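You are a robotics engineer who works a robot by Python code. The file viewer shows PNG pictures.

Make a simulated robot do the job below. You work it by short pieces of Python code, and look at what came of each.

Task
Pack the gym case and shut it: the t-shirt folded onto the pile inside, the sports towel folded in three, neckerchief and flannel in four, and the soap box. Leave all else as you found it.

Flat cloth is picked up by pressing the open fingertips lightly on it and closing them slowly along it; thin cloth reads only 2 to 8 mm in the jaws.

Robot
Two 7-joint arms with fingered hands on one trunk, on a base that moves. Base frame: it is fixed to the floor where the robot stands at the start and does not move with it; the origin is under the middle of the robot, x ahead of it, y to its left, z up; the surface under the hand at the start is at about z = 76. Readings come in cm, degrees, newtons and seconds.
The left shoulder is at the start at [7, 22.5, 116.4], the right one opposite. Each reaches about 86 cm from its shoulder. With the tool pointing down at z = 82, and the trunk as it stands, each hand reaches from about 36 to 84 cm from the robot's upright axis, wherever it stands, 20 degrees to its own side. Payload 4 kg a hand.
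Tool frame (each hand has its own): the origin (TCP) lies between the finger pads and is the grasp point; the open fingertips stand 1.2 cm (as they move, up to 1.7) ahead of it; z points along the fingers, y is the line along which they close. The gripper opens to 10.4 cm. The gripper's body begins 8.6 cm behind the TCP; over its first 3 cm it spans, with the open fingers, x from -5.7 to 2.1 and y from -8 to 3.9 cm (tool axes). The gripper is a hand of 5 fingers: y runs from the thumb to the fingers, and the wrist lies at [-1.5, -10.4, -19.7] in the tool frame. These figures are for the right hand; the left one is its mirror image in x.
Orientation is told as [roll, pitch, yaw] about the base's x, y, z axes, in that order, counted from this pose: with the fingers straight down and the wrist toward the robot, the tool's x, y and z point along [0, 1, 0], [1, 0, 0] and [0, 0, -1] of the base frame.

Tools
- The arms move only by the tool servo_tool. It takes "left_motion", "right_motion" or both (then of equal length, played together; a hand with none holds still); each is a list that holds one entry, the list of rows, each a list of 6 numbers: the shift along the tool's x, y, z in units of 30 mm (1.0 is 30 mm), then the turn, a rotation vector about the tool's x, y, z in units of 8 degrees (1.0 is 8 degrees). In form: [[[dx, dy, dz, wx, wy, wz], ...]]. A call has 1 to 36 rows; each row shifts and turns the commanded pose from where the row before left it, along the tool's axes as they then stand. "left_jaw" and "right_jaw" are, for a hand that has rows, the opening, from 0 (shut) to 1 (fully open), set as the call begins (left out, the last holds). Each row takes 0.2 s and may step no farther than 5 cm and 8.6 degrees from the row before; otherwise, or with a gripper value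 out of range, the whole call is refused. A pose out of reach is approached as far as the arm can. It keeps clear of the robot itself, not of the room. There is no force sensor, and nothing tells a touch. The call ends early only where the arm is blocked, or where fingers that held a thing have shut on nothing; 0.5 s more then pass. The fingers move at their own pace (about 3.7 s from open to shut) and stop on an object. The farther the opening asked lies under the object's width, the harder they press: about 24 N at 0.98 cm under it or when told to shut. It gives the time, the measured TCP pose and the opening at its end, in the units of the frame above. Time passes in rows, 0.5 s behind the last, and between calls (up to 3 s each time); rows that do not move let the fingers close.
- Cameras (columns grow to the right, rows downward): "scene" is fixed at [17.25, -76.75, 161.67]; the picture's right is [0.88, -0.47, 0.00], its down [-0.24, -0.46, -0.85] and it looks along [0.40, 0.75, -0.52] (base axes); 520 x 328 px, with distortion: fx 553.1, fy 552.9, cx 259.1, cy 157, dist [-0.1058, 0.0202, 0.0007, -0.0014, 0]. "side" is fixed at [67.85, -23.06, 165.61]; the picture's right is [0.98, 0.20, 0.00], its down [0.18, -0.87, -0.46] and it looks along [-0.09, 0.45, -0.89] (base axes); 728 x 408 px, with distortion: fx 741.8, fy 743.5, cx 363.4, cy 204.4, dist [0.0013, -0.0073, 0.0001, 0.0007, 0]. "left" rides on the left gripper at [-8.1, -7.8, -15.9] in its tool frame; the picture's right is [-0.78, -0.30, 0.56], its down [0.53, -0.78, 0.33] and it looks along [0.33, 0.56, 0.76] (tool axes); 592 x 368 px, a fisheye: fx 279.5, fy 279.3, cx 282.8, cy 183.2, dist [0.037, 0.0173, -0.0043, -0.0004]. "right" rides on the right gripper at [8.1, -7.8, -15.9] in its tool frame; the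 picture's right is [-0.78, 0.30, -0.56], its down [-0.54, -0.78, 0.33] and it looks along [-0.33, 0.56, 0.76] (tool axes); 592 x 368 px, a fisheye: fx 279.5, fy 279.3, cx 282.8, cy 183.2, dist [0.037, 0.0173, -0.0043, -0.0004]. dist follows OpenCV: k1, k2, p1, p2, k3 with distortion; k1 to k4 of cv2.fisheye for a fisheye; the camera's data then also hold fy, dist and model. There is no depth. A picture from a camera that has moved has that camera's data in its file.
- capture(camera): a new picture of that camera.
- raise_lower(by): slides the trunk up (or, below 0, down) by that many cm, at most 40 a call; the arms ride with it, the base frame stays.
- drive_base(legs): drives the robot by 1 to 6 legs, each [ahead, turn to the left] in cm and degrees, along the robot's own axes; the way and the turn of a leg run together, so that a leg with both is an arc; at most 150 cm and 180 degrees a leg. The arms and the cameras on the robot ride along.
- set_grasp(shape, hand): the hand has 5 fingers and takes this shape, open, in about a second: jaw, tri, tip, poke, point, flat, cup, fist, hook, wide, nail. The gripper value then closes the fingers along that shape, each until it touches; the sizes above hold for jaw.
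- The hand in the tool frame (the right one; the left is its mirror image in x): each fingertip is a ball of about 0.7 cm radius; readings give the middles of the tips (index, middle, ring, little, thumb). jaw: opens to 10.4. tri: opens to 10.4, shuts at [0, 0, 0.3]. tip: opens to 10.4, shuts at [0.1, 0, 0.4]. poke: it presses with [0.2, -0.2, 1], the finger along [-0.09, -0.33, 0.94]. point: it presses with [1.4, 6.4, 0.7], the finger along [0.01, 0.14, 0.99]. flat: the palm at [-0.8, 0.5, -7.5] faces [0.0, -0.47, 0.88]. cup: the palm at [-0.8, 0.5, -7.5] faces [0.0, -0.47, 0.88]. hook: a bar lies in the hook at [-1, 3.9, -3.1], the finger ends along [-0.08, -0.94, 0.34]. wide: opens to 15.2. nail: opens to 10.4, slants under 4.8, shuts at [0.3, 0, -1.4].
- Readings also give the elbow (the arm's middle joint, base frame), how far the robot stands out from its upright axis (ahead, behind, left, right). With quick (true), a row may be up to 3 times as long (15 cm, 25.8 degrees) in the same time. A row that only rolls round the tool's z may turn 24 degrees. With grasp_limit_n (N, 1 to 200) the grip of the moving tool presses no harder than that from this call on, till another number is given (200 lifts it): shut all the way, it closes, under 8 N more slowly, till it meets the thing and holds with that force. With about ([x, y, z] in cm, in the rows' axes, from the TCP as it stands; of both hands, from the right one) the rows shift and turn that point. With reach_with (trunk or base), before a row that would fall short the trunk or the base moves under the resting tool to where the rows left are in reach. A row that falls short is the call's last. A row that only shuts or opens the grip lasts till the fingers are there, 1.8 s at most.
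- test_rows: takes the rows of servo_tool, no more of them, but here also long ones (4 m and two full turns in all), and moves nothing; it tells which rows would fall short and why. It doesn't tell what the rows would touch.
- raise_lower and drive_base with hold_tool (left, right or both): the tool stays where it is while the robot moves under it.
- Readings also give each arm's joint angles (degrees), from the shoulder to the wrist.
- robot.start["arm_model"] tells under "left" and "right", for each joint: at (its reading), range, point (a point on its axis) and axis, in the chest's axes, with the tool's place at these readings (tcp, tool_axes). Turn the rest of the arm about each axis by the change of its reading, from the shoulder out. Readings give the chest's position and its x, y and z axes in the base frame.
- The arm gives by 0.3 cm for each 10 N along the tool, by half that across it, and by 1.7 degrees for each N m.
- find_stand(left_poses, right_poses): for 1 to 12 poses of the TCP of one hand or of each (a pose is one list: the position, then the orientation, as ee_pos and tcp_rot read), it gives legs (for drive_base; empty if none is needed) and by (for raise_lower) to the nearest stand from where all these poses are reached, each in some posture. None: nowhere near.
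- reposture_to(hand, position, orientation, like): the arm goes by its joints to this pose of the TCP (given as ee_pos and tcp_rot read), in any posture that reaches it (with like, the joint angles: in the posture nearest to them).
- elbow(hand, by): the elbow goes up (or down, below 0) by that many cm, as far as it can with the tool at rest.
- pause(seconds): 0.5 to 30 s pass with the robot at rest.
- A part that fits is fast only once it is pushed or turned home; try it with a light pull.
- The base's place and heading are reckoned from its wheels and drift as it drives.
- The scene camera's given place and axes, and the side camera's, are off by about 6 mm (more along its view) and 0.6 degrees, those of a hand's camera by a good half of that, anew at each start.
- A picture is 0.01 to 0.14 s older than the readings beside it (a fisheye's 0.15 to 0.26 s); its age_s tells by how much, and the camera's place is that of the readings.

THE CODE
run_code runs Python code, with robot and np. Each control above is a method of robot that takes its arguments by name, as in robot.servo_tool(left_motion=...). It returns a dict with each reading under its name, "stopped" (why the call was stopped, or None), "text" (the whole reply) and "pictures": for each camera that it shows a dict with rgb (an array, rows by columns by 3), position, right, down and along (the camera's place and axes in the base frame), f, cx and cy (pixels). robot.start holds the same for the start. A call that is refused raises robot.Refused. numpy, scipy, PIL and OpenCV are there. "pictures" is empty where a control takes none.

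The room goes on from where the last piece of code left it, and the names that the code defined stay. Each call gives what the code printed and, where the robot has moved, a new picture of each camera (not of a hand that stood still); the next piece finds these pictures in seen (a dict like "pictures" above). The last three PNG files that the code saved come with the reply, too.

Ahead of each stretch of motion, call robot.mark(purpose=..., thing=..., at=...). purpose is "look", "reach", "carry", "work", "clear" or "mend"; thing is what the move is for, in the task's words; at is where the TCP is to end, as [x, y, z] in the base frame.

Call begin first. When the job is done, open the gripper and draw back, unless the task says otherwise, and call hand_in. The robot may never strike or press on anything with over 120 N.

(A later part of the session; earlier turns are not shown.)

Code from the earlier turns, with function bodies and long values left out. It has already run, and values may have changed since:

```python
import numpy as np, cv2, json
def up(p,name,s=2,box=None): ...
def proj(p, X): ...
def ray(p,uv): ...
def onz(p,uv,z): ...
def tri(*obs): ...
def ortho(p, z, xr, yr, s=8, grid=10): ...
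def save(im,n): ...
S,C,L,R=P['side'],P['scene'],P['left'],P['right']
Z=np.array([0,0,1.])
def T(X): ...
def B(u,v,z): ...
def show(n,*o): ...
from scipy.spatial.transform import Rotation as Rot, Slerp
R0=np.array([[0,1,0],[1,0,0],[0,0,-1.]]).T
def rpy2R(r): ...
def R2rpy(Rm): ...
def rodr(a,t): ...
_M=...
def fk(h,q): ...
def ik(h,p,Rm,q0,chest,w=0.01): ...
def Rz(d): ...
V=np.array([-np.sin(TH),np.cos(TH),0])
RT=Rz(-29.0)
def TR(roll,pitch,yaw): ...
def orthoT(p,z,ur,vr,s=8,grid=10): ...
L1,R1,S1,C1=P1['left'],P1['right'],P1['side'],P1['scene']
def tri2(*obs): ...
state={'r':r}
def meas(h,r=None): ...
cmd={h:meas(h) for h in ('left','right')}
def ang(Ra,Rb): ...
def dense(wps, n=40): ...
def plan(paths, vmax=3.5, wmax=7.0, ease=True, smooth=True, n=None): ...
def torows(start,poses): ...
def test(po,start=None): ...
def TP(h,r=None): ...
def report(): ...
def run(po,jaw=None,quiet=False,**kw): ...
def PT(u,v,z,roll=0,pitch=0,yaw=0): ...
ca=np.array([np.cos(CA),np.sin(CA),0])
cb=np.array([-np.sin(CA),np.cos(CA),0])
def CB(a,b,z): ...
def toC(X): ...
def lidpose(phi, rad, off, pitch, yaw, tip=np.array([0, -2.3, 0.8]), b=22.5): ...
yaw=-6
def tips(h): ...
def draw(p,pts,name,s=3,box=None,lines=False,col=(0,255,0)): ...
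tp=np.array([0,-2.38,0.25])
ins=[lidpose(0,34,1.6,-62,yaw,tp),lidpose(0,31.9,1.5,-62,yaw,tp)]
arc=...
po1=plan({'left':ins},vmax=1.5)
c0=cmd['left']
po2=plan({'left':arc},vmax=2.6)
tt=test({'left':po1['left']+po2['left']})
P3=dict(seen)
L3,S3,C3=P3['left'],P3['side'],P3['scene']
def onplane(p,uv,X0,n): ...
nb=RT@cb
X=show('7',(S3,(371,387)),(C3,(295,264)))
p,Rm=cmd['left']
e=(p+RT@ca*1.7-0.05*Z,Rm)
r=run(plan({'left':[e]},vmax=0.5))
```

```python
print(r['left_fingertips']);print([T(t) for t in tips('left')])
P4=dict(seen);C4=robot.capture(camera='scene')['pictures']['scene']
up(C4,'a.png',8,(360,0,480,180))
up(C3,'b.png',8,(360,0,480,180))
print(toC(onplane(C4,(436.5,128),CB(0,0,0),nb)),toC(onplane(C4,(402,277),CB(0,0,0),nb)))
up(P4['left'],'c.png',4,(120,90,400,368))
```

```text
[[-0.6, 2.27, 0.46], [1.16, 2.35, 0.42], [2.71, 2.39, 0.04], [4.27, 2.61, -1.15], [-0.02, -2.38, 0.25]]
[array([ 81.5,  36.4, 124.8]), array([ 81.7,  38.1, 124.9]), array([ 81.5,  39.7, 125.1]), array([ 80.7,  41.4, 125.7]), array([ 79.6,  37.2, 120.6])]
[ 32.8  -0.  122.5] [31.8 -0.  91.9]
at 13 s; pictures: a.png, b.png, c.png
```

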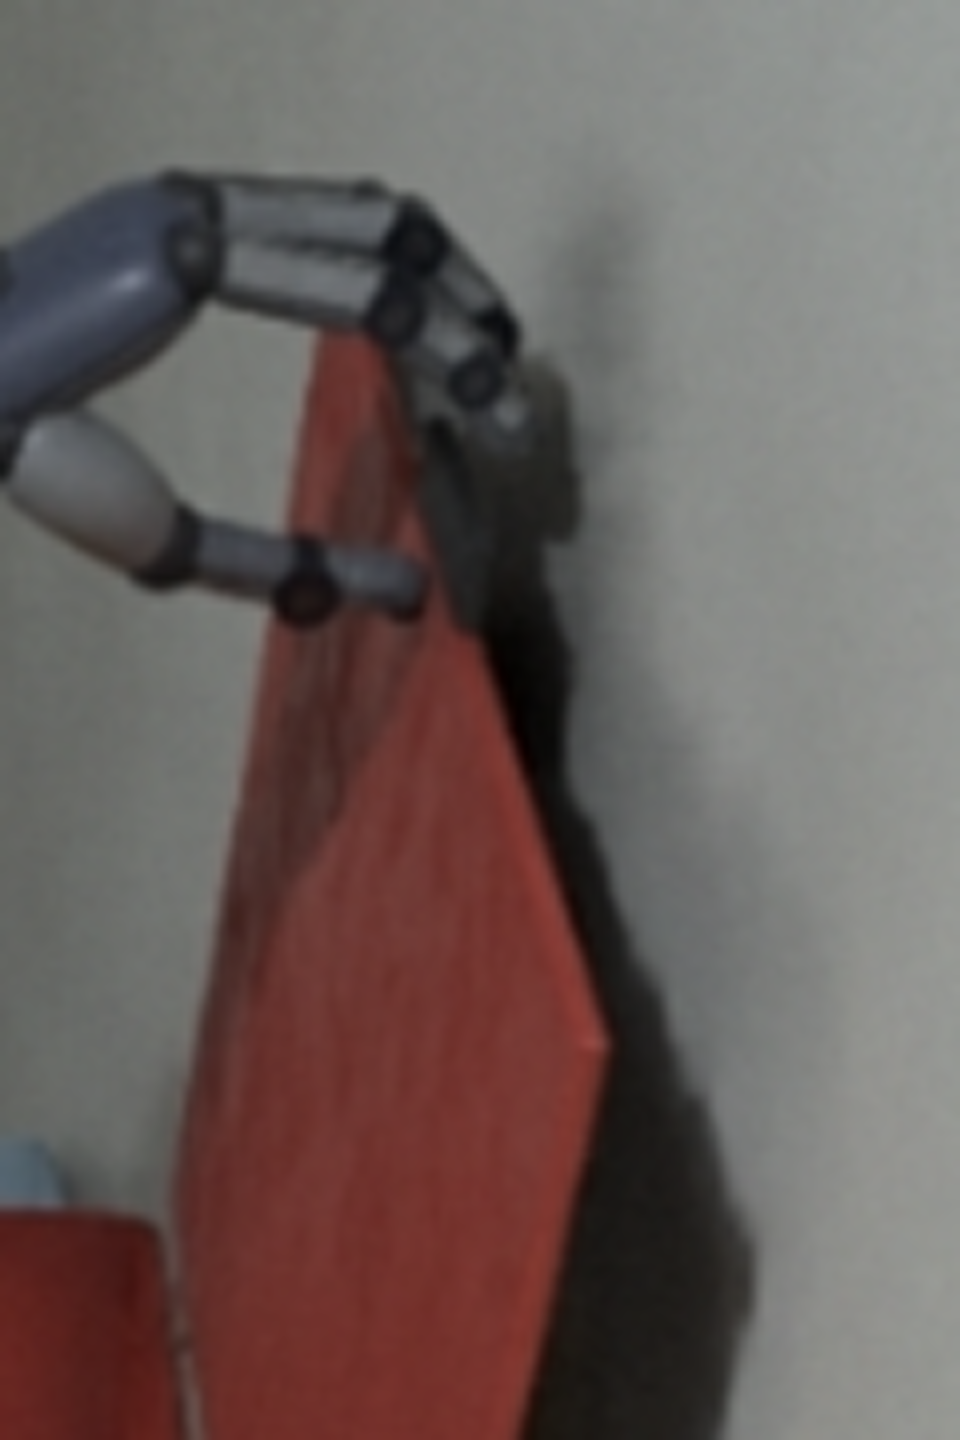

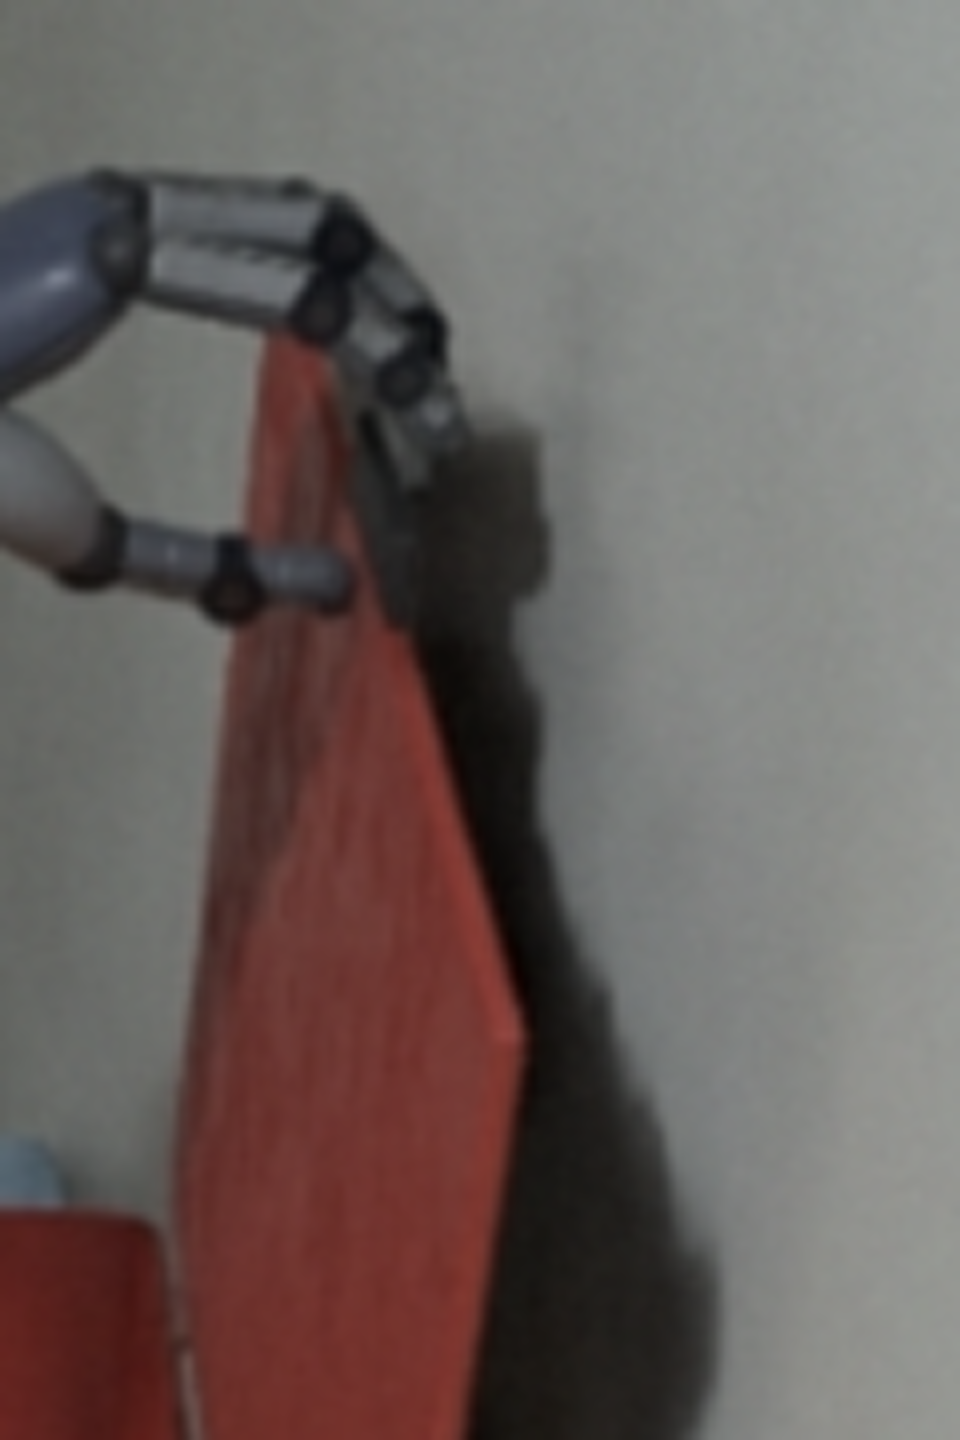

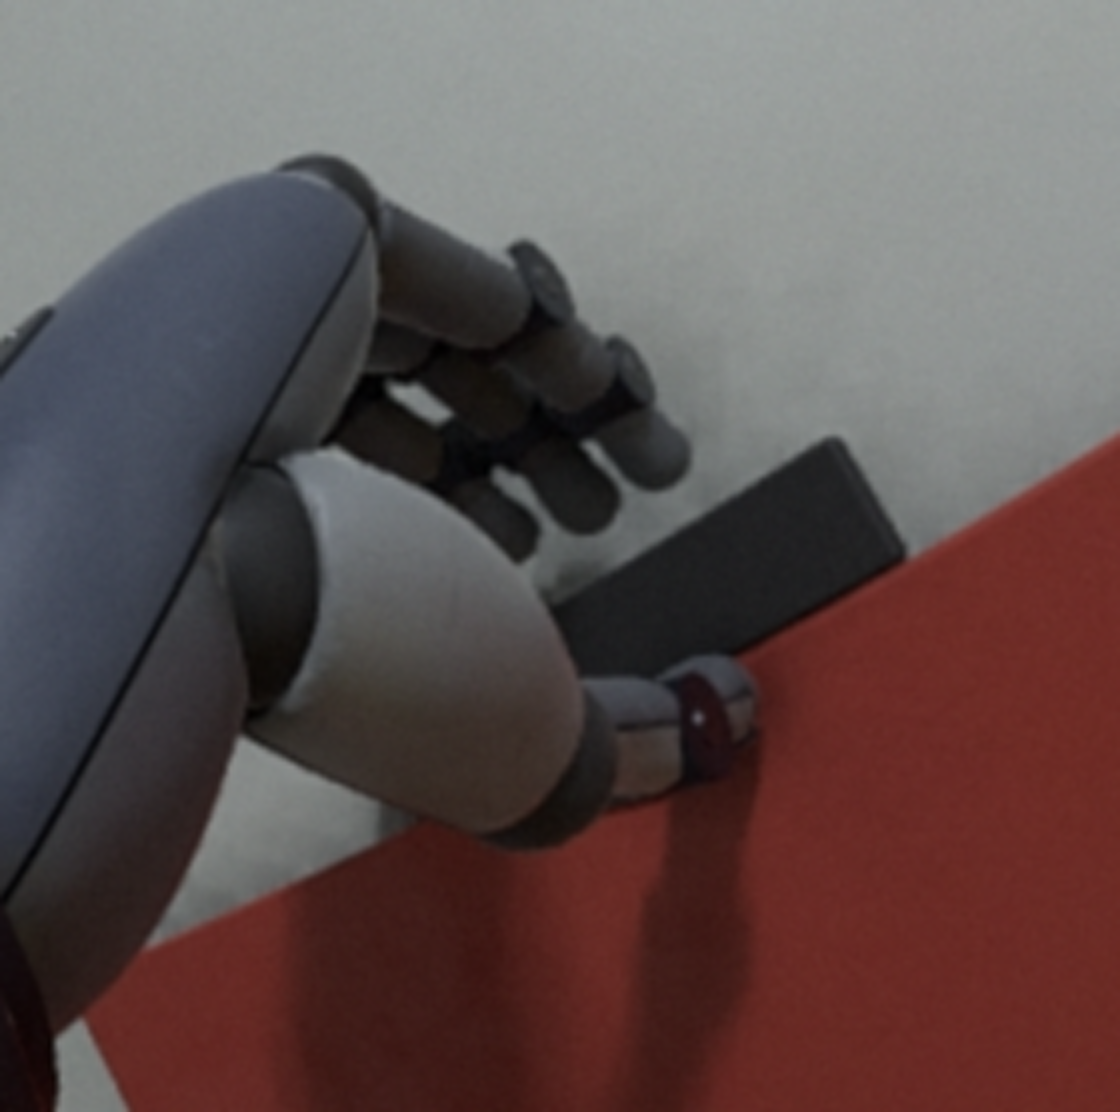

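```python
p,Rm=cmd['left']
e=(p+RT@ca*1.2-0.05*Z,Rm)
robot.mark(purpose="work",thing="gym case lid (open)",at=e[0].round(1).tolist())
r=run(plan({'left':[e]},vmax=0.45))
C5=r['pictures'].get('scene')
e=(e[0]-RT@ca*6-0.3*Z,Rm)
robot.mark(purpose="clear",thing="gym case lid",at=e[0].round(1).tolist())
r=run(plan({'left':[e]},vmax=1.8))
```

```text
left [ 80.9  37.  123.1] [ -0.2 -66.7  -5.6] gap 3.46 err [-0.6 -0.   0.4] 0.3 q [89.8, 51.7, -80.8, 67.5, -33.1, -11.0, 117.7] elbow [ 29.1  47.1 116.8]
right [ 54.  -22.6 110.7] [ 0.  -0.1 -0.1] gap 10.37 err [-0.26  0.    0.14] 0.1 q [78.0, 47.5, -48.0, 111.4, -118.4, 102.1, -131.1] elbow [ 30.  -45.9 113. ]
t 14.3 stopped None chest [-0.26, 0.13, 116.53]
left [ 75.5  37.6 122.5] [  0.1 -67.1  -5.9] gap 3.14 err [-0.04 -0.02  0.07] 0.2 q [92.9, 62.7, -86.7, 84.0, -28.3, -17.6, 116.2] elbow [ 24.1  50.8 117.3]
right [ 54.3 -22.6 110.6] [ 0.   0.  -0.2] gap 10.37 err [ 0.01 -0.02  0.01] 0.0 q [78.2, 47.4, -48.0, 111.2, -118.3, 102.2, -131.2] elbow [ 30.1 -45.9 112.9]
t 15.6 stopped None chest [0.02, -0.0, 116.37]
at 16 s; pictures: scene, left, side
```

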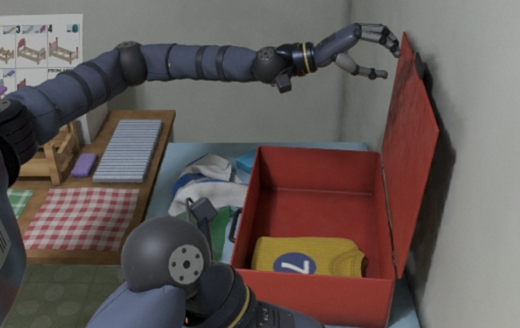

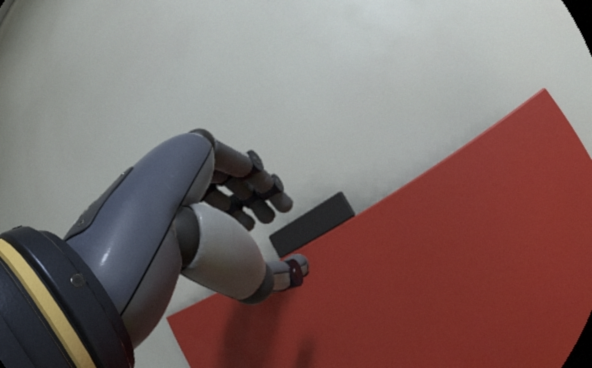

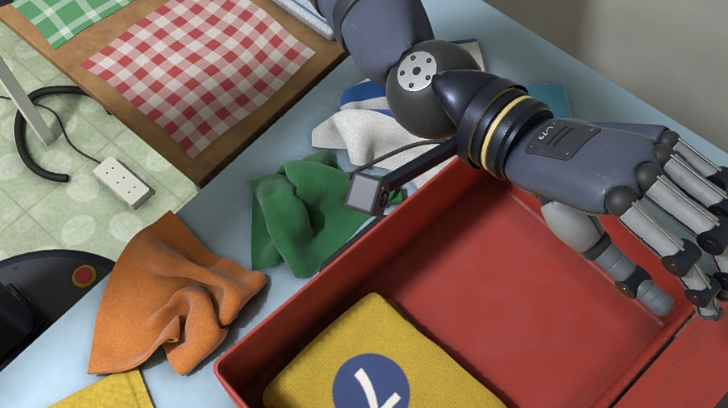

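```python
up(R1,'a.png',4,(220,90,592,368))
save(orthoT(R1,0,(-20,120),(-200,-20),5,20),'b.png')
for n,uv in [('corner',(480,160)),('frame',(560,160)),('frame2',(560,192)),('f3',(330,235)),('f4',(310,268)),('floor edge',(300,320)),('floor edge2',(345,336)),('pink',(410,355))]:
    o,d=ray(R1,uv);print(n,np.degrees(np.arctan2(d[1],d[0]))+29,T(onz(R1,uv,0)))
```

```text
corner -46.80163397366958 [ 457.4 -452.1    0. ]
frame -52.26639767246847 [-2278.4  2989.9     0. ]
frame2 -57.32137707570823 [-70251.2 109575.3      0. ]
f3 -51.32036959066842 [ 125.6 -113.3    0. ]
f4 -59.71592428948429 [  99.3 -105.    -0. ]
floor edge -76.39213686221129 [  69.1 -108.2   -0. ]
floor edge2 -79.96215712172568 [  69.5 -144.9   -0. ]
pink -83.33974309847744 [  70.8 -222.8    0. ]
at 16 s; pictures: a.png, b.png
```

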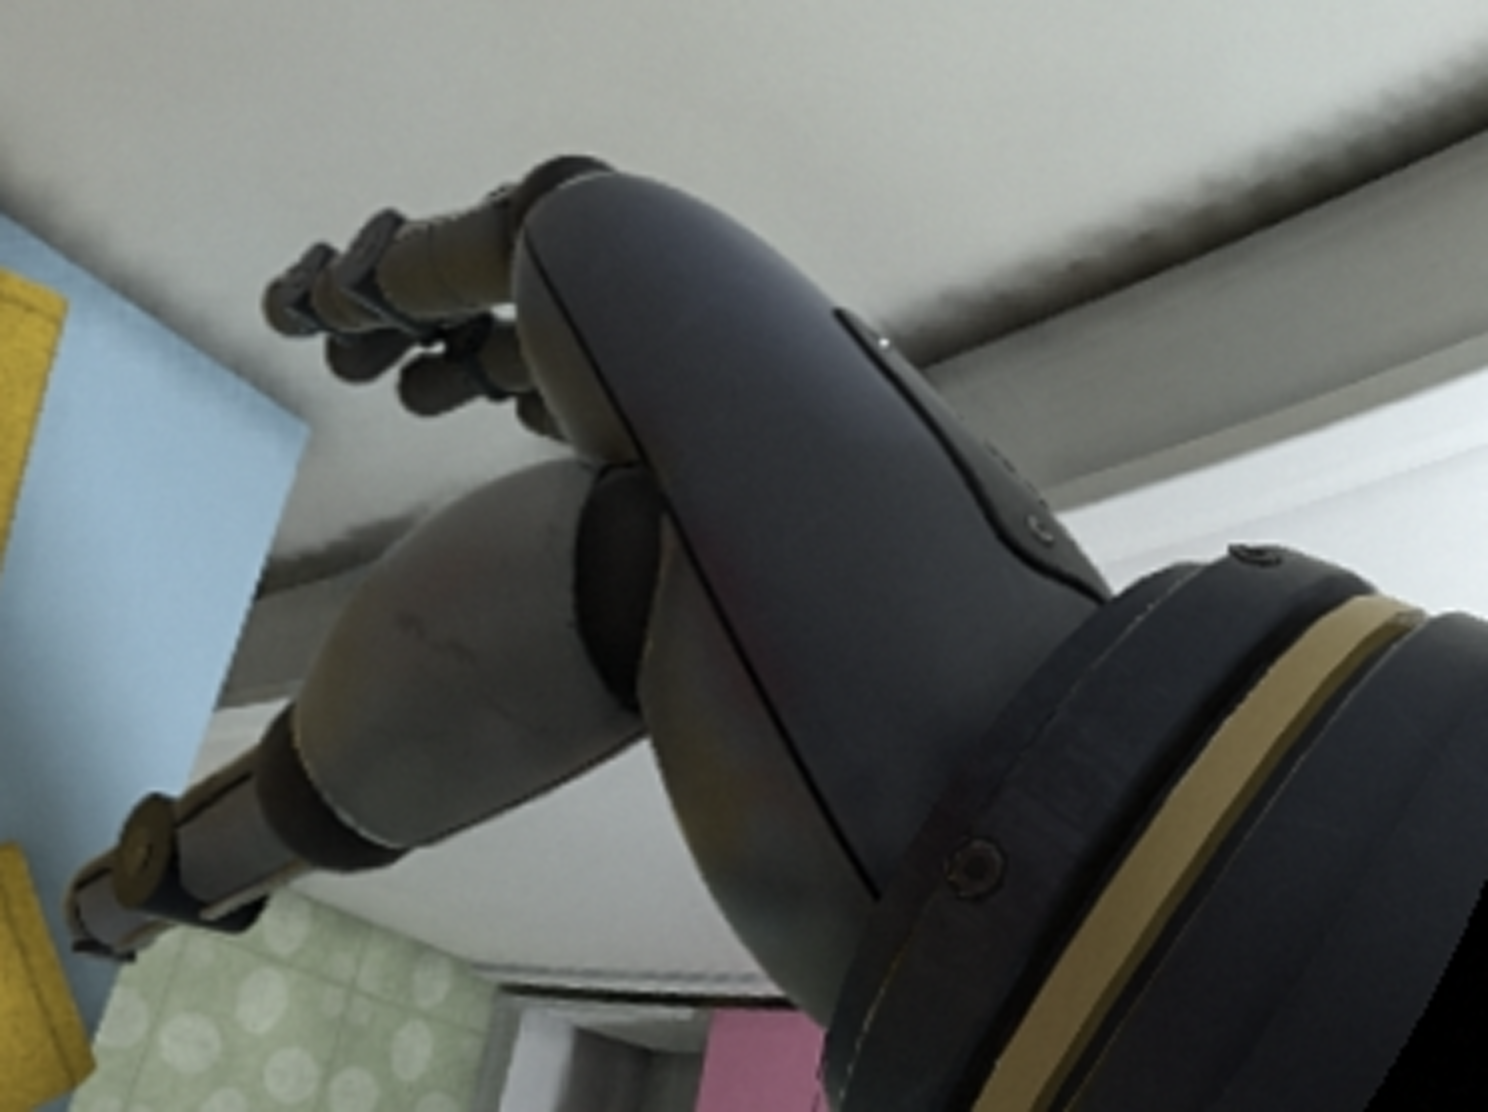

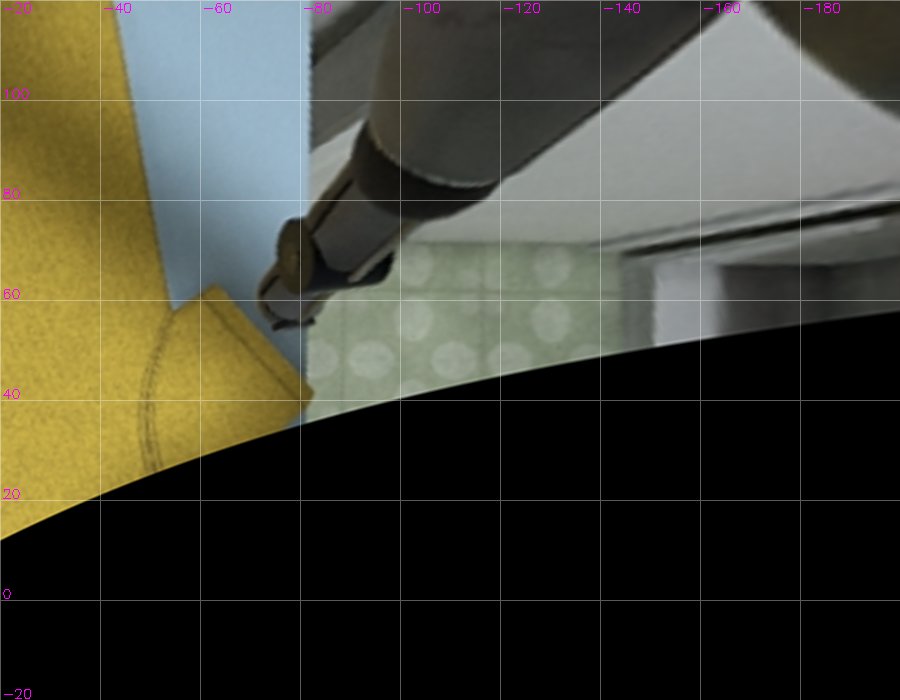

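```python
def rv(axis,deg): return Rot.from_rotvec(np.array(axis,float)/np.linalg.norm(axis)*np.radians(deg)).as_matrix()
def ORI(yaw,side=0,pit=0):
    # table frame: yaw of the closing line; pit: about the finger row (neg = fingertips lead along +y); side: lean about closing line (pos = tool z toward the hand's left)
    return RT@Rz(yaw)@rv([1,0,0],side)@rv([0,1,0],pit)@R0
SO=np.array([76.25,-7.0,0]);ss=np.array([-0.9836,-0.1805,0]);sw=np.array([-0.1805,0.9836,0])
def SH(s,w,z): return RT@(SO+s*ss+w*sw+z*Z)
def chestAt(psi,dz,u=0,v=0): return (B(u,v,116.4+dz),RT@Rz(psi))
def swivel_best(h,p,Rm,ch):
    # analytic-ish: try several seeds, return best margin
    best=None
    seeds=[_M[h]['at'],np.array([45,30,-30,80,_M[h]['at'][4],_M[h]['at'][5]*0.5,_M[h]['at'][6]]),np.array([60,70,-70,90,_M[h]['at'][4],_M[h]['at'][5]*0.7,_M[h]['at'][6]*0.8])]
    for q0 in seeds:
        q,e,pts=ik(h,p,Rm,q0,ch)
        mg=np.minimum(q-_M[h]['rng'][:,0],_M[h]['rng'][:,1]-q).min()
        sc=-e*100+min(mg,25)
        if best is None or sc>best[0]: best=(sc,q,e,pts,mg)
    return best
def evalposes(L_,ch):
    for n,h,p,Rm in L_:
        sc,q,e,pts,mg=swivel_best(h,p,Rm,ch)
        print(f'  {n:10s}{h:6s} e={e:.1f} mg={mg:.0f} q={q.round().astype(int).tolist()} elbow={T(pts[3])} wrist={T(pts[5])}')
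Ls=[('F1a','left',SH(4.5,16.3,77),ORI(-70,25)),('F1b','left',SH(4.5,2.3,78),ORI(-70,25)),('F1a','right',SH(33.5,23.3,77),ORI(70,-10)),('F1b','right',SH(33.5,-4.7,78),ORI(90,-10)),
('F2a','left',SH(4.5,-16.3,77),ORI(-70,30)),('F2b','left',SH(4.5,-2.3,78),ORI(-70,30)),('F2a','right',SH(33.5,-23.3,77),ORI(110,-10)),('F2b','right',SH(33.5,4.7,78),ORI(90,-10)),
('F3a','left',SH(45,6.5,77),ORI(-40,0)),('F3a','right',SH(45,-6.5,77),ORI(60,0)),('F3b','left',SH(3.5,6.5,79),rv(V,-30)@ORI(-30,0)),('F3b','right',SH(3.5,-6.5,79),rv(V,-30)@ORI(50,0))]
for psi,dz in ((-22,-6),(-15,-10)):
    print(psi,dz);evalposes(Ls,chestAt(psi,dz))
```

```text
-22 -6
  F1a       left   e=0.0 mg=49 q=[43, 58, -52, 95, 57, -45, -23] elbow=[37.7 38.4 97.6] wrist=[58.8 15.7 95.5]
  F1b       left   e=0.0 mg=61 q=[56, 38, -61, 82, 48, -51, -15] elbow=[43.4 27.3 96.3] wrist=[61.3  1.9 96.5]
  F1a       right  e=0.0 mg=8 q=[69, -6, -97, 98, -131, 55, -164] elbow=[ 28.2 -29.8  98.4] wrist=[33.7  0.7 96.7]
  F1b       right  e=2.8 mg=3 q=[109, 15, -144, 99, -161, -17, -132] elbow=[ 23.9 -42.  119.4] wrist=[ 39.9 -28.6  96.3]
  F2a       left   e=0.0 mg=27 q=[68, 4, -67, 39, 41, -42, -17] elbow=[43.6  6.9 98.5] wrist=[ 63.1 -17.   94.8]
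  F2b       left   e=0.0 mg=55 q=[60, 32, -66, 77, 40, -50, -9] elbow=[44.5 23.3 96.5] wrist=[60.6 -3.2 95.8]
  F2a       right  e=0.0 mg=26 q=[66, 29, -68, 59, -74, 89, 70] elbow=[ 18.3 -47.   99.1] wrist=[ 49.3 -46.4  96.7]
  F2b       right  e=0.0 mg=3 q=[113, -1, -143, 99, -161, -14, -118] elbow=[ 27.4 -33.5 121.7] wrist=[ 40.5 -18.9  97.7]
  F3a       left   e=0.1 mg=3 q=[30, 29, -74, 141, 5, -101, 63] elbow=[34.6 25.7 84.9] wrist=[23.8 -0.9 96.7]
  F3a       right  e=0.2 mg=3 q=[110, 33, -144, 122, -107, 8, -169] elbow=[ 16.8 -49.4 118.7] wrist=[ 29.  -31.1  96.7]
  F3b       left   e=0.0 mg=48 q=[36, 41, -46, 96, 3, -50, 41] elbow=[37.6 31.2 90.2] wrist=[54.6  5.3 91.9]
  F3b       right  e=0.0 mg=3 q=[82, -15, -138, 22, -161, -21, -104] elbow=[ 30.4 -26.2 104.4] wrist=[ 59.3 -23.   93.3]
-15 -10
  F1a       left   e=0.0 mg=53 q=[52, 48, -54, 91, 59, -53, -28] elbow=[37.  37.7 93. ] wrist=[58.8 15.7 95.5]
  F1b       left   e=0.0 mg=51 q=[63, 28, -62, 76, 51, -55, -20] elbow=[42.4 26.4 93.7] wrist=[61.3  1.9 96.5]
  F1a       right  e=0.0 mg=15 q=[73, 1, -93, 106, -130, 60, -157] elbow=[ 31.8 -30.3  96.6] wrist=[33.7  0.7 96.7]
  F1b       right  e=4.8 mg=3 q=[116, 26, -144, 117, -124, 3, -169] elbow=[ 24.1 -43.9 118.4] wrist=[ 36.4 -26.   96.1]
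  F2a       left   e=0.0 mg=12 q=[76, -11, -77, 21, 59, -38, -27] elbow=[40.7  4.  99.3] wrist=[ 63.1 -17.   94.8]
  F2b       left   e=0.0 mg=45 q=[66, 22, -68, 71, 44, -52, -15] elbow=[43.2 22.5 94.3] wrist=[60.6 -3.2 95.8]
  F2a       right  e=10.0 mg=3 q=[76, 17, -144, 5, -161, -111, -139] elbow=[ 28.2 -39.6  97. ] wrist=[ 53.8 -55.4  89.1]
  F2b       right  e=0.5 mg=3 q=[120, 9, -144, 109, -161, -11, -117] elbow=[ 28.1 -35.1 121.2] wrist=[ 40.1 -19.   97.5]
  F3a       left   e=0.0 mg=4 q=[56, 24, -88, 140, 23, -101, 78] elbow=[40.4 24.2 89.2] wrist=[23.8 -0.9 96.7]
  F3a       right  e=0.5 mg=3 q=[117, 47, -144, 131, -107, 17, -169] elbow=[ 15.6 -51.8 115.5] wrist=[ 28.8 -30.8  96.7]
  F3b       left   e=0.0 mg=51 q=[46, 34, -52, 93, 8, -53, 36] elbow=[37.5 30.8 87.6] wrist=[54.6  5.3 91.9]
  F3b       right  e=0.0 mg=12 q=[94, 1, -135, 49, -149, -9, -116] elbow=[ 33.  -31.5 107.4] wrist=[ 59.3 -23.   93.3]
at 16 s; pictures: none, as the robot has not moved
```

```python
def swivel_best(h,p,Rm,ch):
    best=None
    seeds=[np.array([77,50,-60,117,58,-94,58.]),np.array([45,30,-30,80,40,-50,0.]),np.array([60,70,-70,90,50,-60,30.])]
    for q0 in seeds:
        q,e,pts=ik(h,p,Rm,q0,ch)
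        mg=np.minimum(q-_M[h]['rng'][:,0],_M[h]['rng'][:,1]-q).min()
        sc=-e*100+min(mg,25)
        if best is None or sc>best[0]: best=(sc,q,e,pts,mg)
    return best
for psi,dz,idx in ((0,0,range(4)),(0,-6,range(4)),(-20,-6,range(4,12))):
    print(psi,dz);evalposes([Ls[i] for i in idx],chestAt(psi,dz))
q0=np.array(state['r']['right_joint angles'])
tgt=(B(40,2,96),ORI(62,-5))
sc,q1,e,pts,mg=swivel_best('right',*tgt,chestAt(0,0));print(q1.round(),e)
for s in np.linspace(0,1,9):
    p,Rm,pts=fk('right',q0+(q1-q0)*s);print(round(s,2),(p+[0,0,116.4]).round(1),(pts[3]+[0,0,116.4]).round(0))
```

```text
0 0
  F1a       left   e=0.0 mg=40 q=[48, 17, -49, 65, 52, -49, -50] elbow=[31.6 30.8 96. ] wrist=[58.8 15.7 95.5]
  F1b       left   e=0.0 mg=22 q=[65, -1, -76, 41, 63, -36, -38] elbow=[ 37.1  20.3 102.9] wrist=[61.3  1.9 96.5]
  F1a       right  e=0.0 mg=35 q=[52, 17, -89, 109, 30, -61, 23] elbow=[ 32.5 -30.3  96.8] wrist=[33.7  0.7 96.7]
  F1b       right  e=0.0 mg=35 q=[24, 50, -39, 109, 77, -64, -58] elbow=[ 17.4 -46.8  96.6] wrist=[ 42.2 -28.1  97.7]
0 -6
  F1a       left   e=0.0 mg=42 q=[52, 19, -48, 71, 52, -56, -45] elbow=[32.6 32.  91.8] wrist=[58.8 15.7 95.5]
  F1b       left   e=0.0 mg=26 q=[69, 3, -75, 50, 61, -43, -32] elbow=[38.1 22.3 99.1] wrist=[61.3  1.9 96.5]
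  F1a       right  e=0.0 mg=29 q=[62, 17, -89, 115, 37, -65, 28] elbow=[ 35.4 -30.3  95.5] wrist=[33.7  0.7 96.7]
  F1b       right  e=0.0 mg=29 q=[28, 51, -36, 115, 80, -71, -52] elbow=[ 18.5 -47.5  92.1] wrist=[ 42.2 -28.1  97.7]
-20 -6
  F2a       left   e=0.0 mg=23 q=[72, 0, -79, 33, 51, -37, -17] elbow=[ 43.2   6.1 100.5] wrist=[ 63.1 -17.   94.8]
  F2b       left   e=0.0 mg=46 q=[51, 23, -49, 75, 33, -56, -22] elbow=[41.6 21.1 92. ] wrist=[60.6 -3.2 95.8]
  F2a       right  e=0.0 mg=23 q=[62, 31, -60, 62, 100, -92, -108] elbow=[ 18.2 -47.   97.4] wrist=[ 49.2 -46.4  96.7]
  F2b       right  e=0.0 mg=38 q=[45, 16, -58, 101, 68, -77, -47] elbow=[ 18.4 -38.8  88.6] wrist=[ 40.5 -18.9  97.7]
  F3a       left   e=0.0 mg=4 q=[49, 30, -90, 140, 14, -98, 79] elbow=[40.3 24.8 91. ] wrist=[23.8 -0.9 96.7]
  F3a       right  e=0.0 mg=21 q=[31, 44, -48, 123, 68, -70, -22] elbow=[  4.5 -48.9  90. ] wrist=[ 29.2 -31.3  96.7]
  F3b       left   e=0.0 mg=49 q=[49, 44, -65, 95, 3, -49, 54] elbow=[39.8 32.5 94.6] wrist=[54.6  5.3 91.9]
  F3b       right  e=0.0 mg=16 q=[66, -7, -62, 30, 87, -29, -67] elbow=[ 29.1 -28.5  98. ] wrist=[ 59.3 -23.   93.3]
[ 71.  29. -72. 128.  58. -77.  30.] 0.00012143644635892144
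0.0 [ 54.3 -22.5 110.6] [ 30. -46. 113.]
0.12 [ 49.5  -7.8 111.5] [ 31. -45. 112.]
0.25 [ 42.6   1.9 118. ] [ 32. -44. 112.]
0.38 [ 39.8   5.6 126.8] [ 33. -43. 111.]
0.5 [ 43.4   5.9 132. ] [ 33. -42. 110.]
0.62 [ 50.    5.8 129.4] [ 34. -41. 109.]
0.75 [ 53.5   6.3 119.2] [ 34. -39. 109.]
0.88 [ 49.8   5.7 106.1] [ 35. -38. 108.]
1.0 [40.  2. 96.] [ 35. -37. 107.]
at 16 s; pictures: none, as the robot has not moved
```

```python
tgt=(B(39,5,94),ORI(66,-5))
sc,q1,e,pts,mg=swivel_best('right',*tgt,chestAt(0,0));print(q1.round(),e)
robot.mark(purpose="reach",thing="t-shirt, left sleeve",at=tgt[0].round(1).tolist())
try:
    r=robot.reposture_to(hand='right',position=tgt[0].round(2).tolist(),orientation=R2rpy(tgt[1]).round(2).tolist(),like=q1.round(1).tolist())
    state['r']=r;cmd['right']=tgt;report()
except robot.Refused as ex: print('refused',ex)
```

```text
[ 70.  25. -76. 125.  56. -75.  29.] 0.00012666808688980915
left [ 75.5  37.6 122.5] [  0.1 -67.   -5.9] gap 3.14 err [-0.   -0.01  0.06] 0.2 q [93.0, 62.6, -86.8, 83.9, -28.0, -17.4, 116.0] elbow [ 24.1  50.8 117.3]
right [39.1  5.  94. ] [-4.9 -0.1 66.2] gap 10.37 err [ 0.05  0.02 -0.03] 0.2 q [69.0, 24.4, -74.7, 125.0, 55.6, -75.3, 28.1] elbow [ 35.9 -34.5 105.7]
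t 20.7 stopped None chest [0.03, -0.01, 116.3]
at 21 s; pictures: scene, right, side
```

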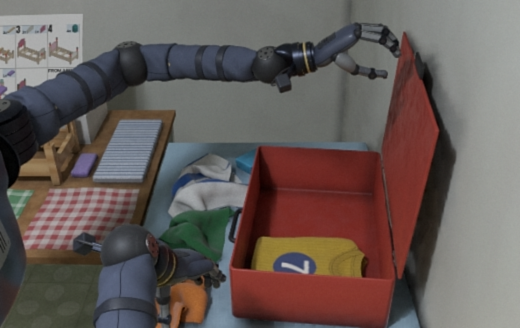

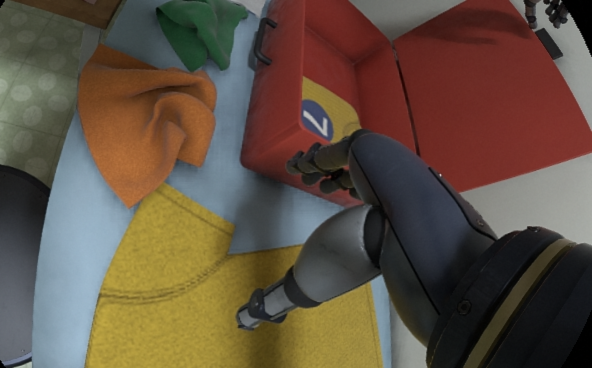

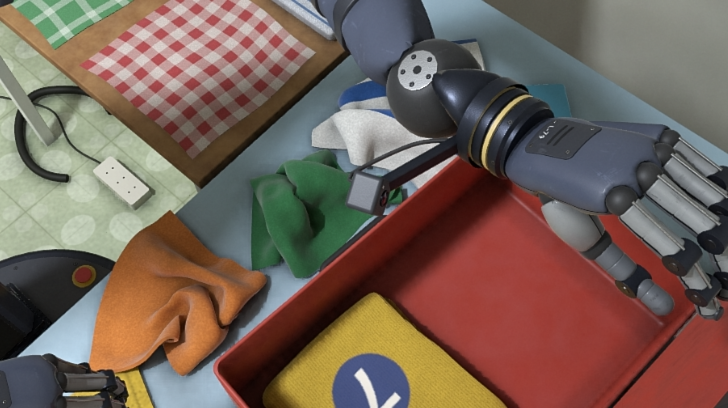

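```python
P6=dict(seen);R6=P6['right']
save(orthoT(R6,76.3,(18,60),(-15,45),18,5),'a.png')
show('sleeve b',(R6,(235,225.5)),(L1,(471,282.5)),(R,(99,297)))
show('sleeve t',(R6,(165,181.5)),(S,(139,370)),(R,(32,309)))
show('armpit',(R6,(228,255)),(L1,(497.5,275)),(R,(108,321)))
show('orange c',(R6,(129,207)),(S,(88,373)),(R,(26,346)))
up(R6,'b.png',4,(40,20,320,300))
```

```text
sleeve b [ 44.01 -13.62  76.32] [0.01, 0.21, 0.21] table [45.1  9.4 76.3]
sleeve t [36.85 -5.21 77.35] [0.11, 0.3, 0.38] table [34.8 13.3 77.4]
armpit [ 41.24 -16.58  76.26] [0.12, 0.12, 0.18] table [44.1  5.5 76.3]
orange c [31.46 -6.91 78.21] [0.08, 0.41, 0.47] table [30.9  9.2 78.2]
at 21 s; pictures: a.png, b.png
```

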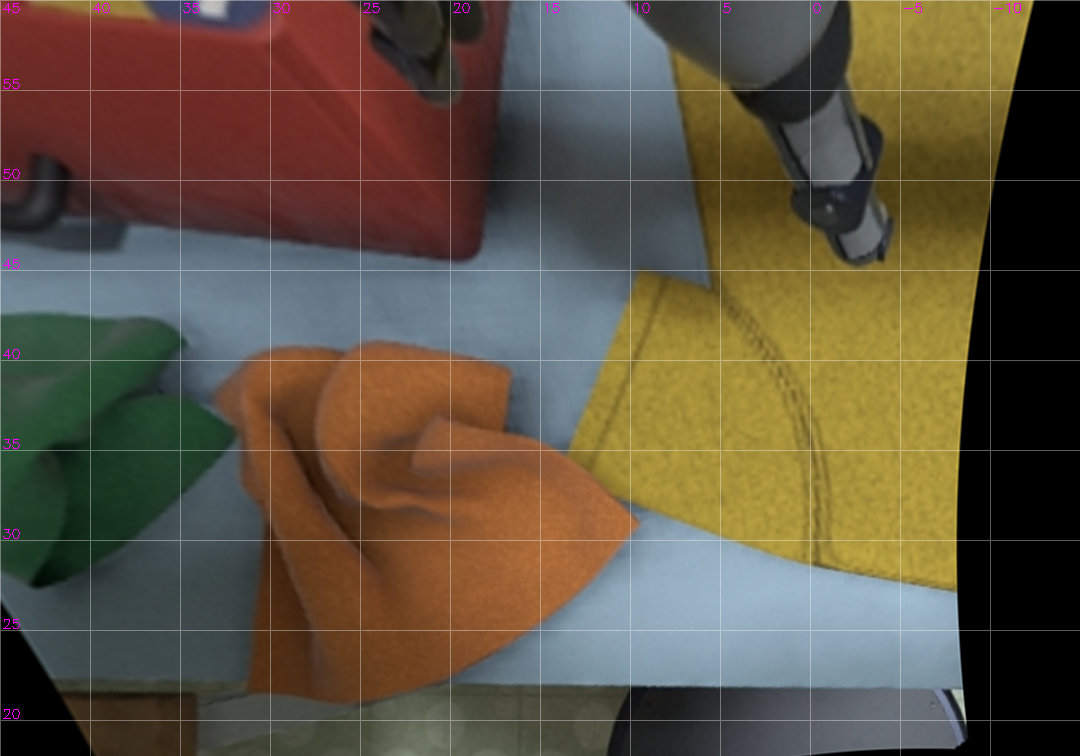

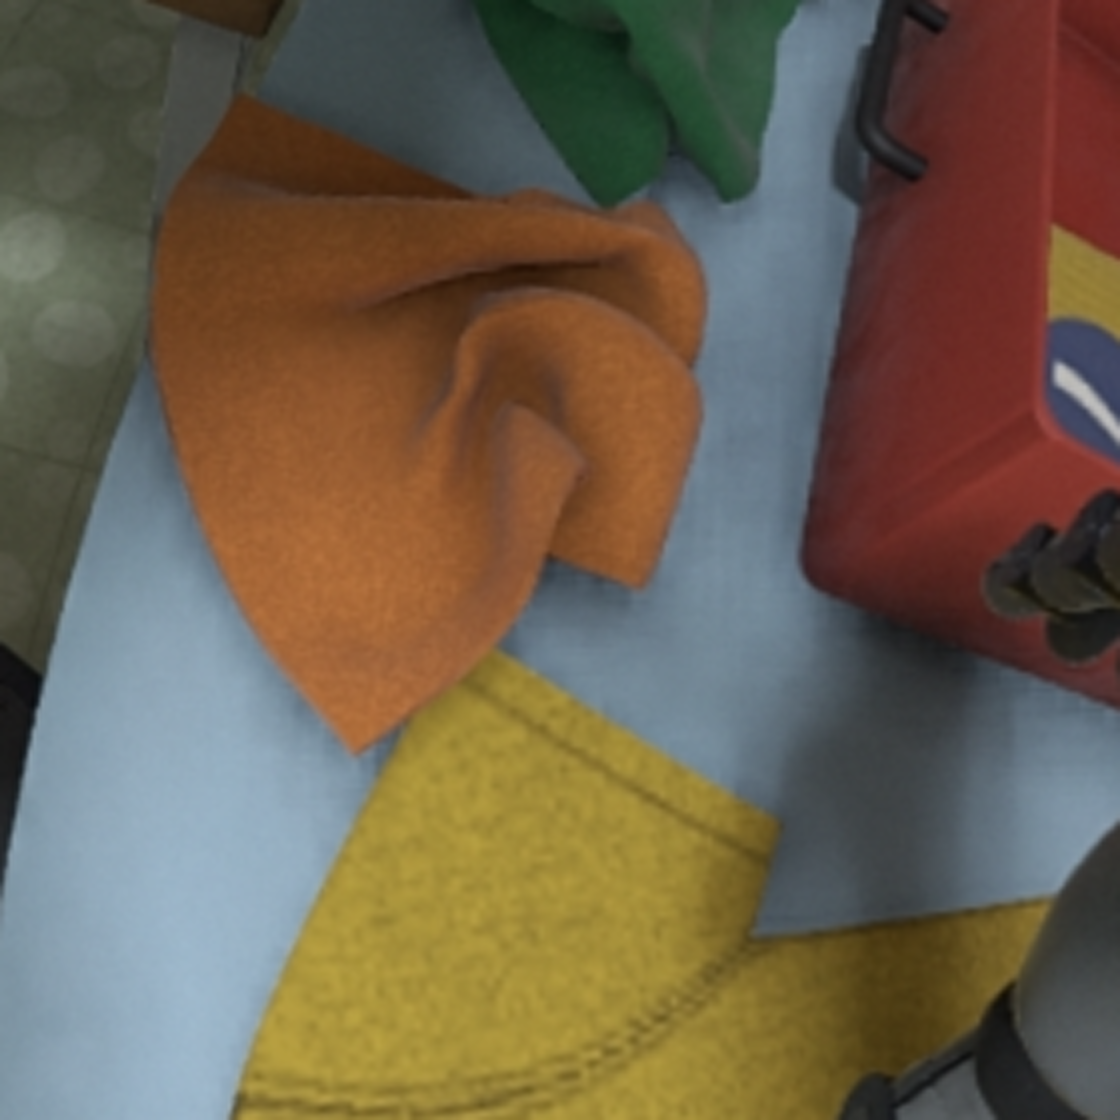

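```python
Rg=ORI(69.5,0,-2.4)
g=B(36.5,9.2,77.2)
robot.mark(purpose="reach",thing="t-shirt, left sleeve",at=g.round(1).tolist())
def seq(hands_steps):
    # chain several plans: list of (paths,kwargs)
    c0=dict(cmd);out={}
    for paths,kw in hands_steps:
        po=plan(paths,**kw)
        for h in po: out.setdefault(h,[]).extend(po[h]);cmd[h]=po[h][-1]
    cmd.update(c0);return out
po=seq([({'right':[(g+Z*5+B(0.3,-0.5,0),Rg),(g+Z*1.0,Rg)]},dict(vmax=1.6)),({'right':[(g,Rg)]},dict(vmax=0.35,ease=False))])
tt=test(po);print(len(po['right']),tt)
if 'every row' in tt:
    r=run(po,{'right':0.35})
    print(r['right_fingertips'],[T(t) for t in tips('right')])
```

```text
15 every row is in reach
right fingertips at the last pose, as now bent (base frame): [[40.4, -5.4, 77.2], [41.6, -6.6, 77.1], [42.7, -7.9, 77.5], [43.4, -9.3, 79.4], [31.9, -13.5, 76.8]]
left [ 75.4  37.6 122.5] [  0.1 -67.1  -5.9] gap 3.14 err [-0.06 -0.03  0.12] 0.2 q [93.1, 62.6, -86.8, 83.9, -28.0, -17.4, 116.0] elbow [ 24.1  50.8 117.3]
right [36.5  9.3 77.4] [-0.1 -2.3 69.7] gap 3.72 err [0.03 0.06 0.2 ] 0.2 q [51.0, 21.3, -86.8, 111.5, 38.0, -55.5, 22.6] elbow [ 31.4 -32.8  96.6]
t 24.2 stopped None chest [-0.02, 0.01, 116.28]
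[[0.59, 2.46, 0.43], [-1.08, 2.46, 0.36], [-2.71, 2.58, 0.09], [-4.36, 2.76, -1.24], [-0.02, -2.72, 0.37]] [array([36.8, 11.8, 77.1]), array([38.4, 11.2, 77.1]), array([40. , 10.7, 77.4]), array([41.6, 10.3, 78.8]), array([35.6,  6.7, 76.9])]
at 24 s; pictures: scene, right, side
```

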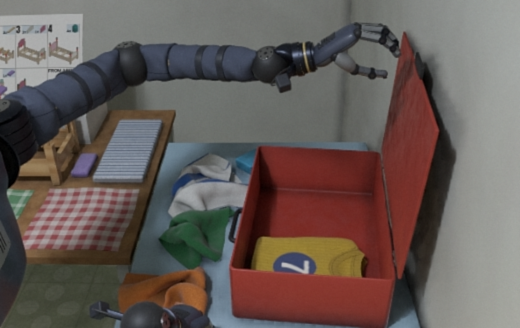

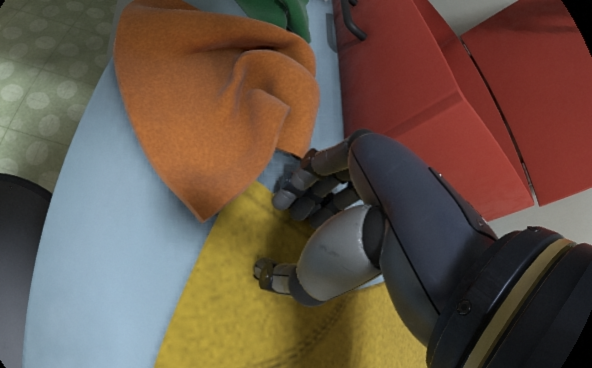

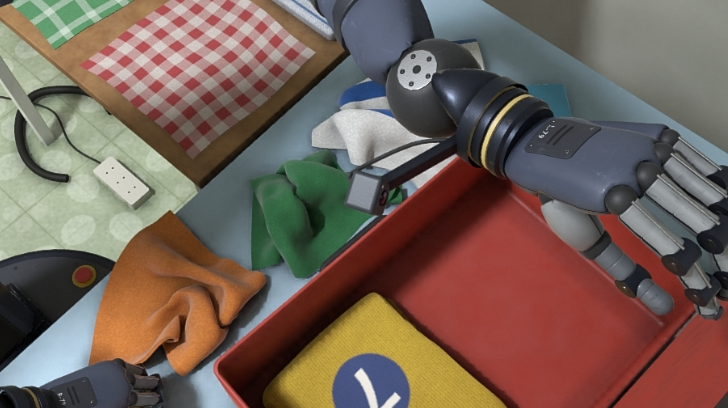

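```python
Rg=ORI(69.5,0,0)
yd=Rg[:,1]
poses=[(g-yd*1.8*(i+1)/7,Rg) for i in range(7)]+[(g-yd*1.8,Rg)]*2
robot.mark(purpose="work",thing="t-shirt, pinch the left sleeve",at=poses[-1][0].round(1).tolist())
r=run({'right':poses},{'right':0.0})
print(r['right_fingertips'],[T(t) for t in tips('right')])
up(robot.capture(camera='right')['pictures']['right'],'a.png',5,(170,120,400,340))
```

```text
left [ 75.4  37.6 122.5] [  0.1 -67.1  -5.9] gap 3.14 err [-0.07 -0.04  0.09] 0.2 q [93.1, 62.6, -86.9, 83.9, -28.0, -17.5, 115.9] elbow [ 24.1  50.8 117.3]
right [35.9  7.6 77.4] [-0.1 -0.1 69.7] gap 0.0 err [0.02 0.14 0.25] 0.2 q [51.5, 23.0, -87.0, 113.7, 39.2, -57.8, 22.6] elbow [ 31.4 -33.7  97. ]
t 26.2 stopped None chest [-0.0, 0.01, 116.28]
[[0.56, 0.14, 0.37], [-1.1, 0.33, 0.38], [-2.81, -0.08, 0.0], [-4.32, 0.14, -1.31], [-0.06, -1.16, 0.35]] [array([35.4,  8. , 77.1]), array([37. ,  7.6, 77.1]), array([38.5,  6.6, 77.5]), array([40. ,  6.3, 78.8]), array([35.5,  6.5, 77.1])]
at 26 s; pictures: scene, right, side, a.png
```

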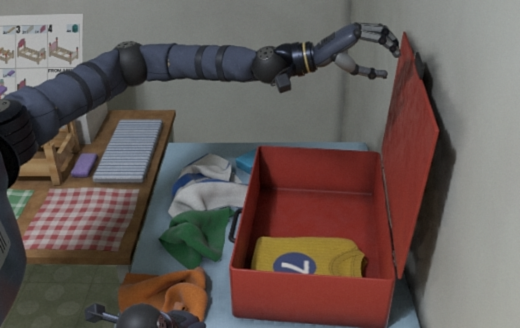

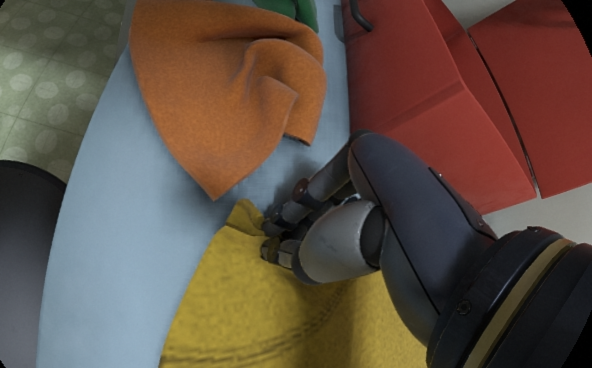

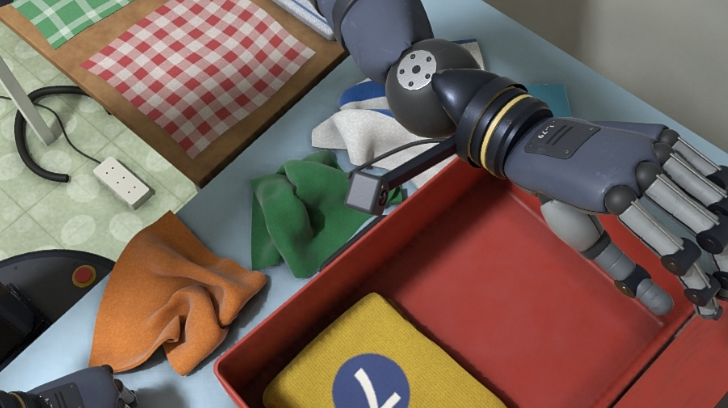

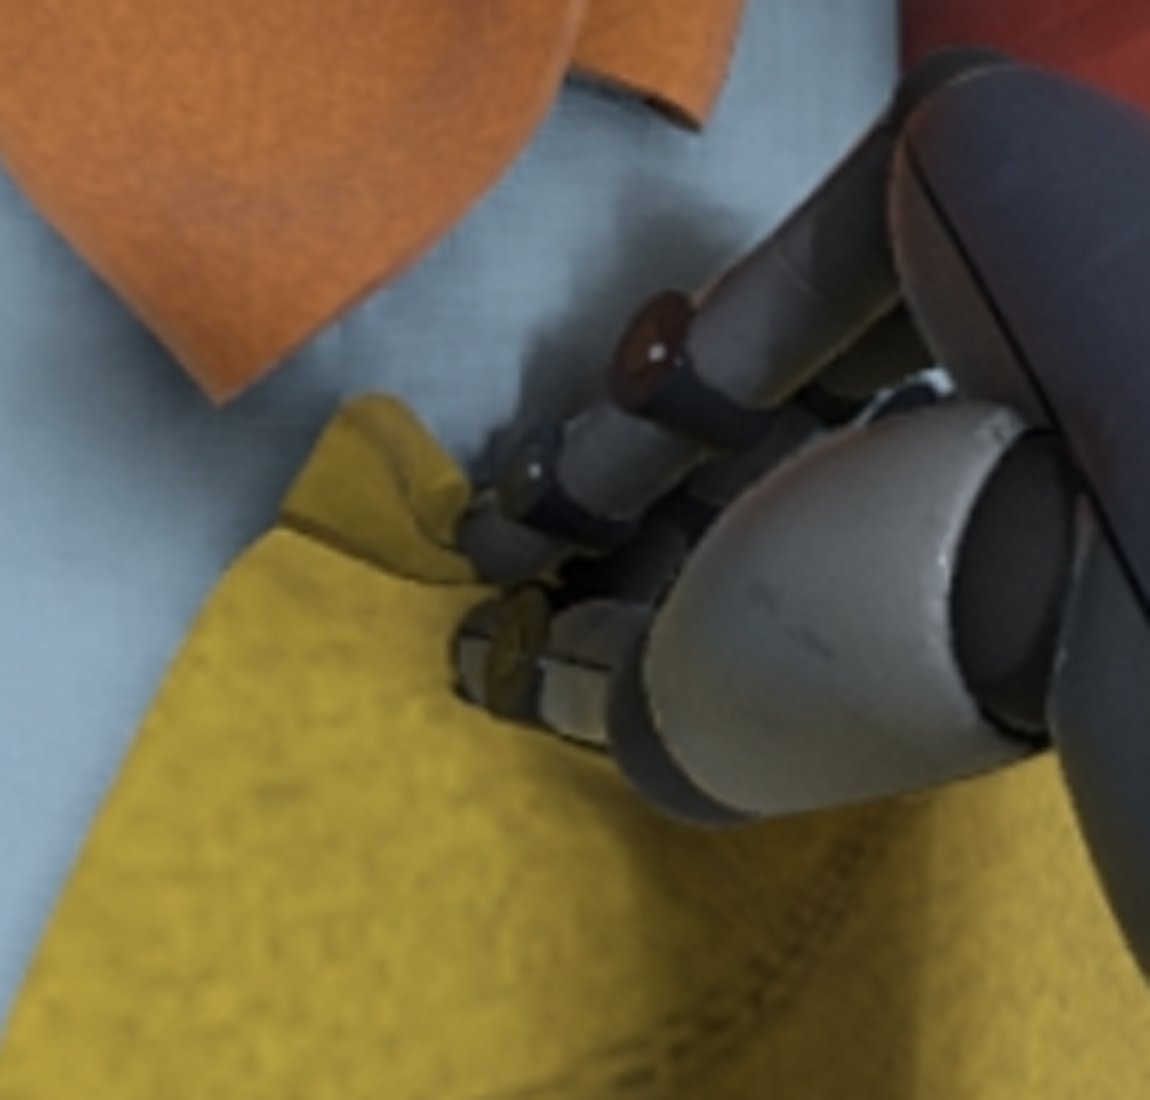

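```python
def az(d): return np.array([np.cos(np.radians(d)),np.sin(np.radians(d)),0])
def cornerTCP(h,corner_uv,azim,z,gap=3.2,inset=1.5,thumb_out=False):
    # TCP so that the outer tips stand 'inset' inside the corner; line through the thumb and between index and middle
    half=gap/2+0.72
    c=np.array([corner_uv[0],corner_uv[1],z])-az(azim)*(inset+half)
    yaw=azim+(180 if thumb_out else 0);yaw=(yaw+180)%360-180
    Rm=ORI(yaw)
    return RT@c+Rm[:,0]*(0.2 if h=='right' else -0.2),Rm
gl=cornerTCP('left',(73.1,10.7),50,77.2)
print(T(gl[0]))
way=[PT(64,29,114,0,-38,5),PT(63,11,100,0,-8,32),(gl[0]+B(-2,-1,10),gl[1])]
po=plan({'left':way+[gl]});print(len(po['left']),test(po))
for dz in (0,-6): evalposes([('a','left',*gl),('b','left',SH(3.7,4.0,78.5),ORI(20,0,-15))],chestAt(0,dz))
```

```text
[70.8  7.6 77.2]
22 every row is in reach
left fingertips at the last pose, as now bent (base frame): [[68.0, -27.4, 76.9], [67.4, -25.8, 76.9], [66.9, -24.2, 77.3], [66.5, -22.7, 78.5], [63.4, -28.5, 76.9]]
  a         left   e=0.0 mg=16 q=[68, -7, -80, 27, 31, -76, 94] elbow=[ 37.3  16.3 104.8] wrist=[62.9  0.6 96.9]
  b         left   e=0.0 mg=11 q=[66, -12, -88, 35, 16, -64, 89] elbow=[ 36.1  13.7 103.5] wrist=[57.1 -7.5 94.9]
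  a         left   e=0.0 mg=21 q=[72, -2, -78, 40, 32, -86, 94] elbow=[ 38.4  19.3 100.8] wrist=[62.9  0.6 96.9]
  b         left   e=0.0 mg=15 q=[71, -8, -85, 46, 18, -73, 87] elbow=[37.6 16.2 99.8] wrist=[57.1 -7.5 94.9]
at 26 s; pictures: scene, side
```

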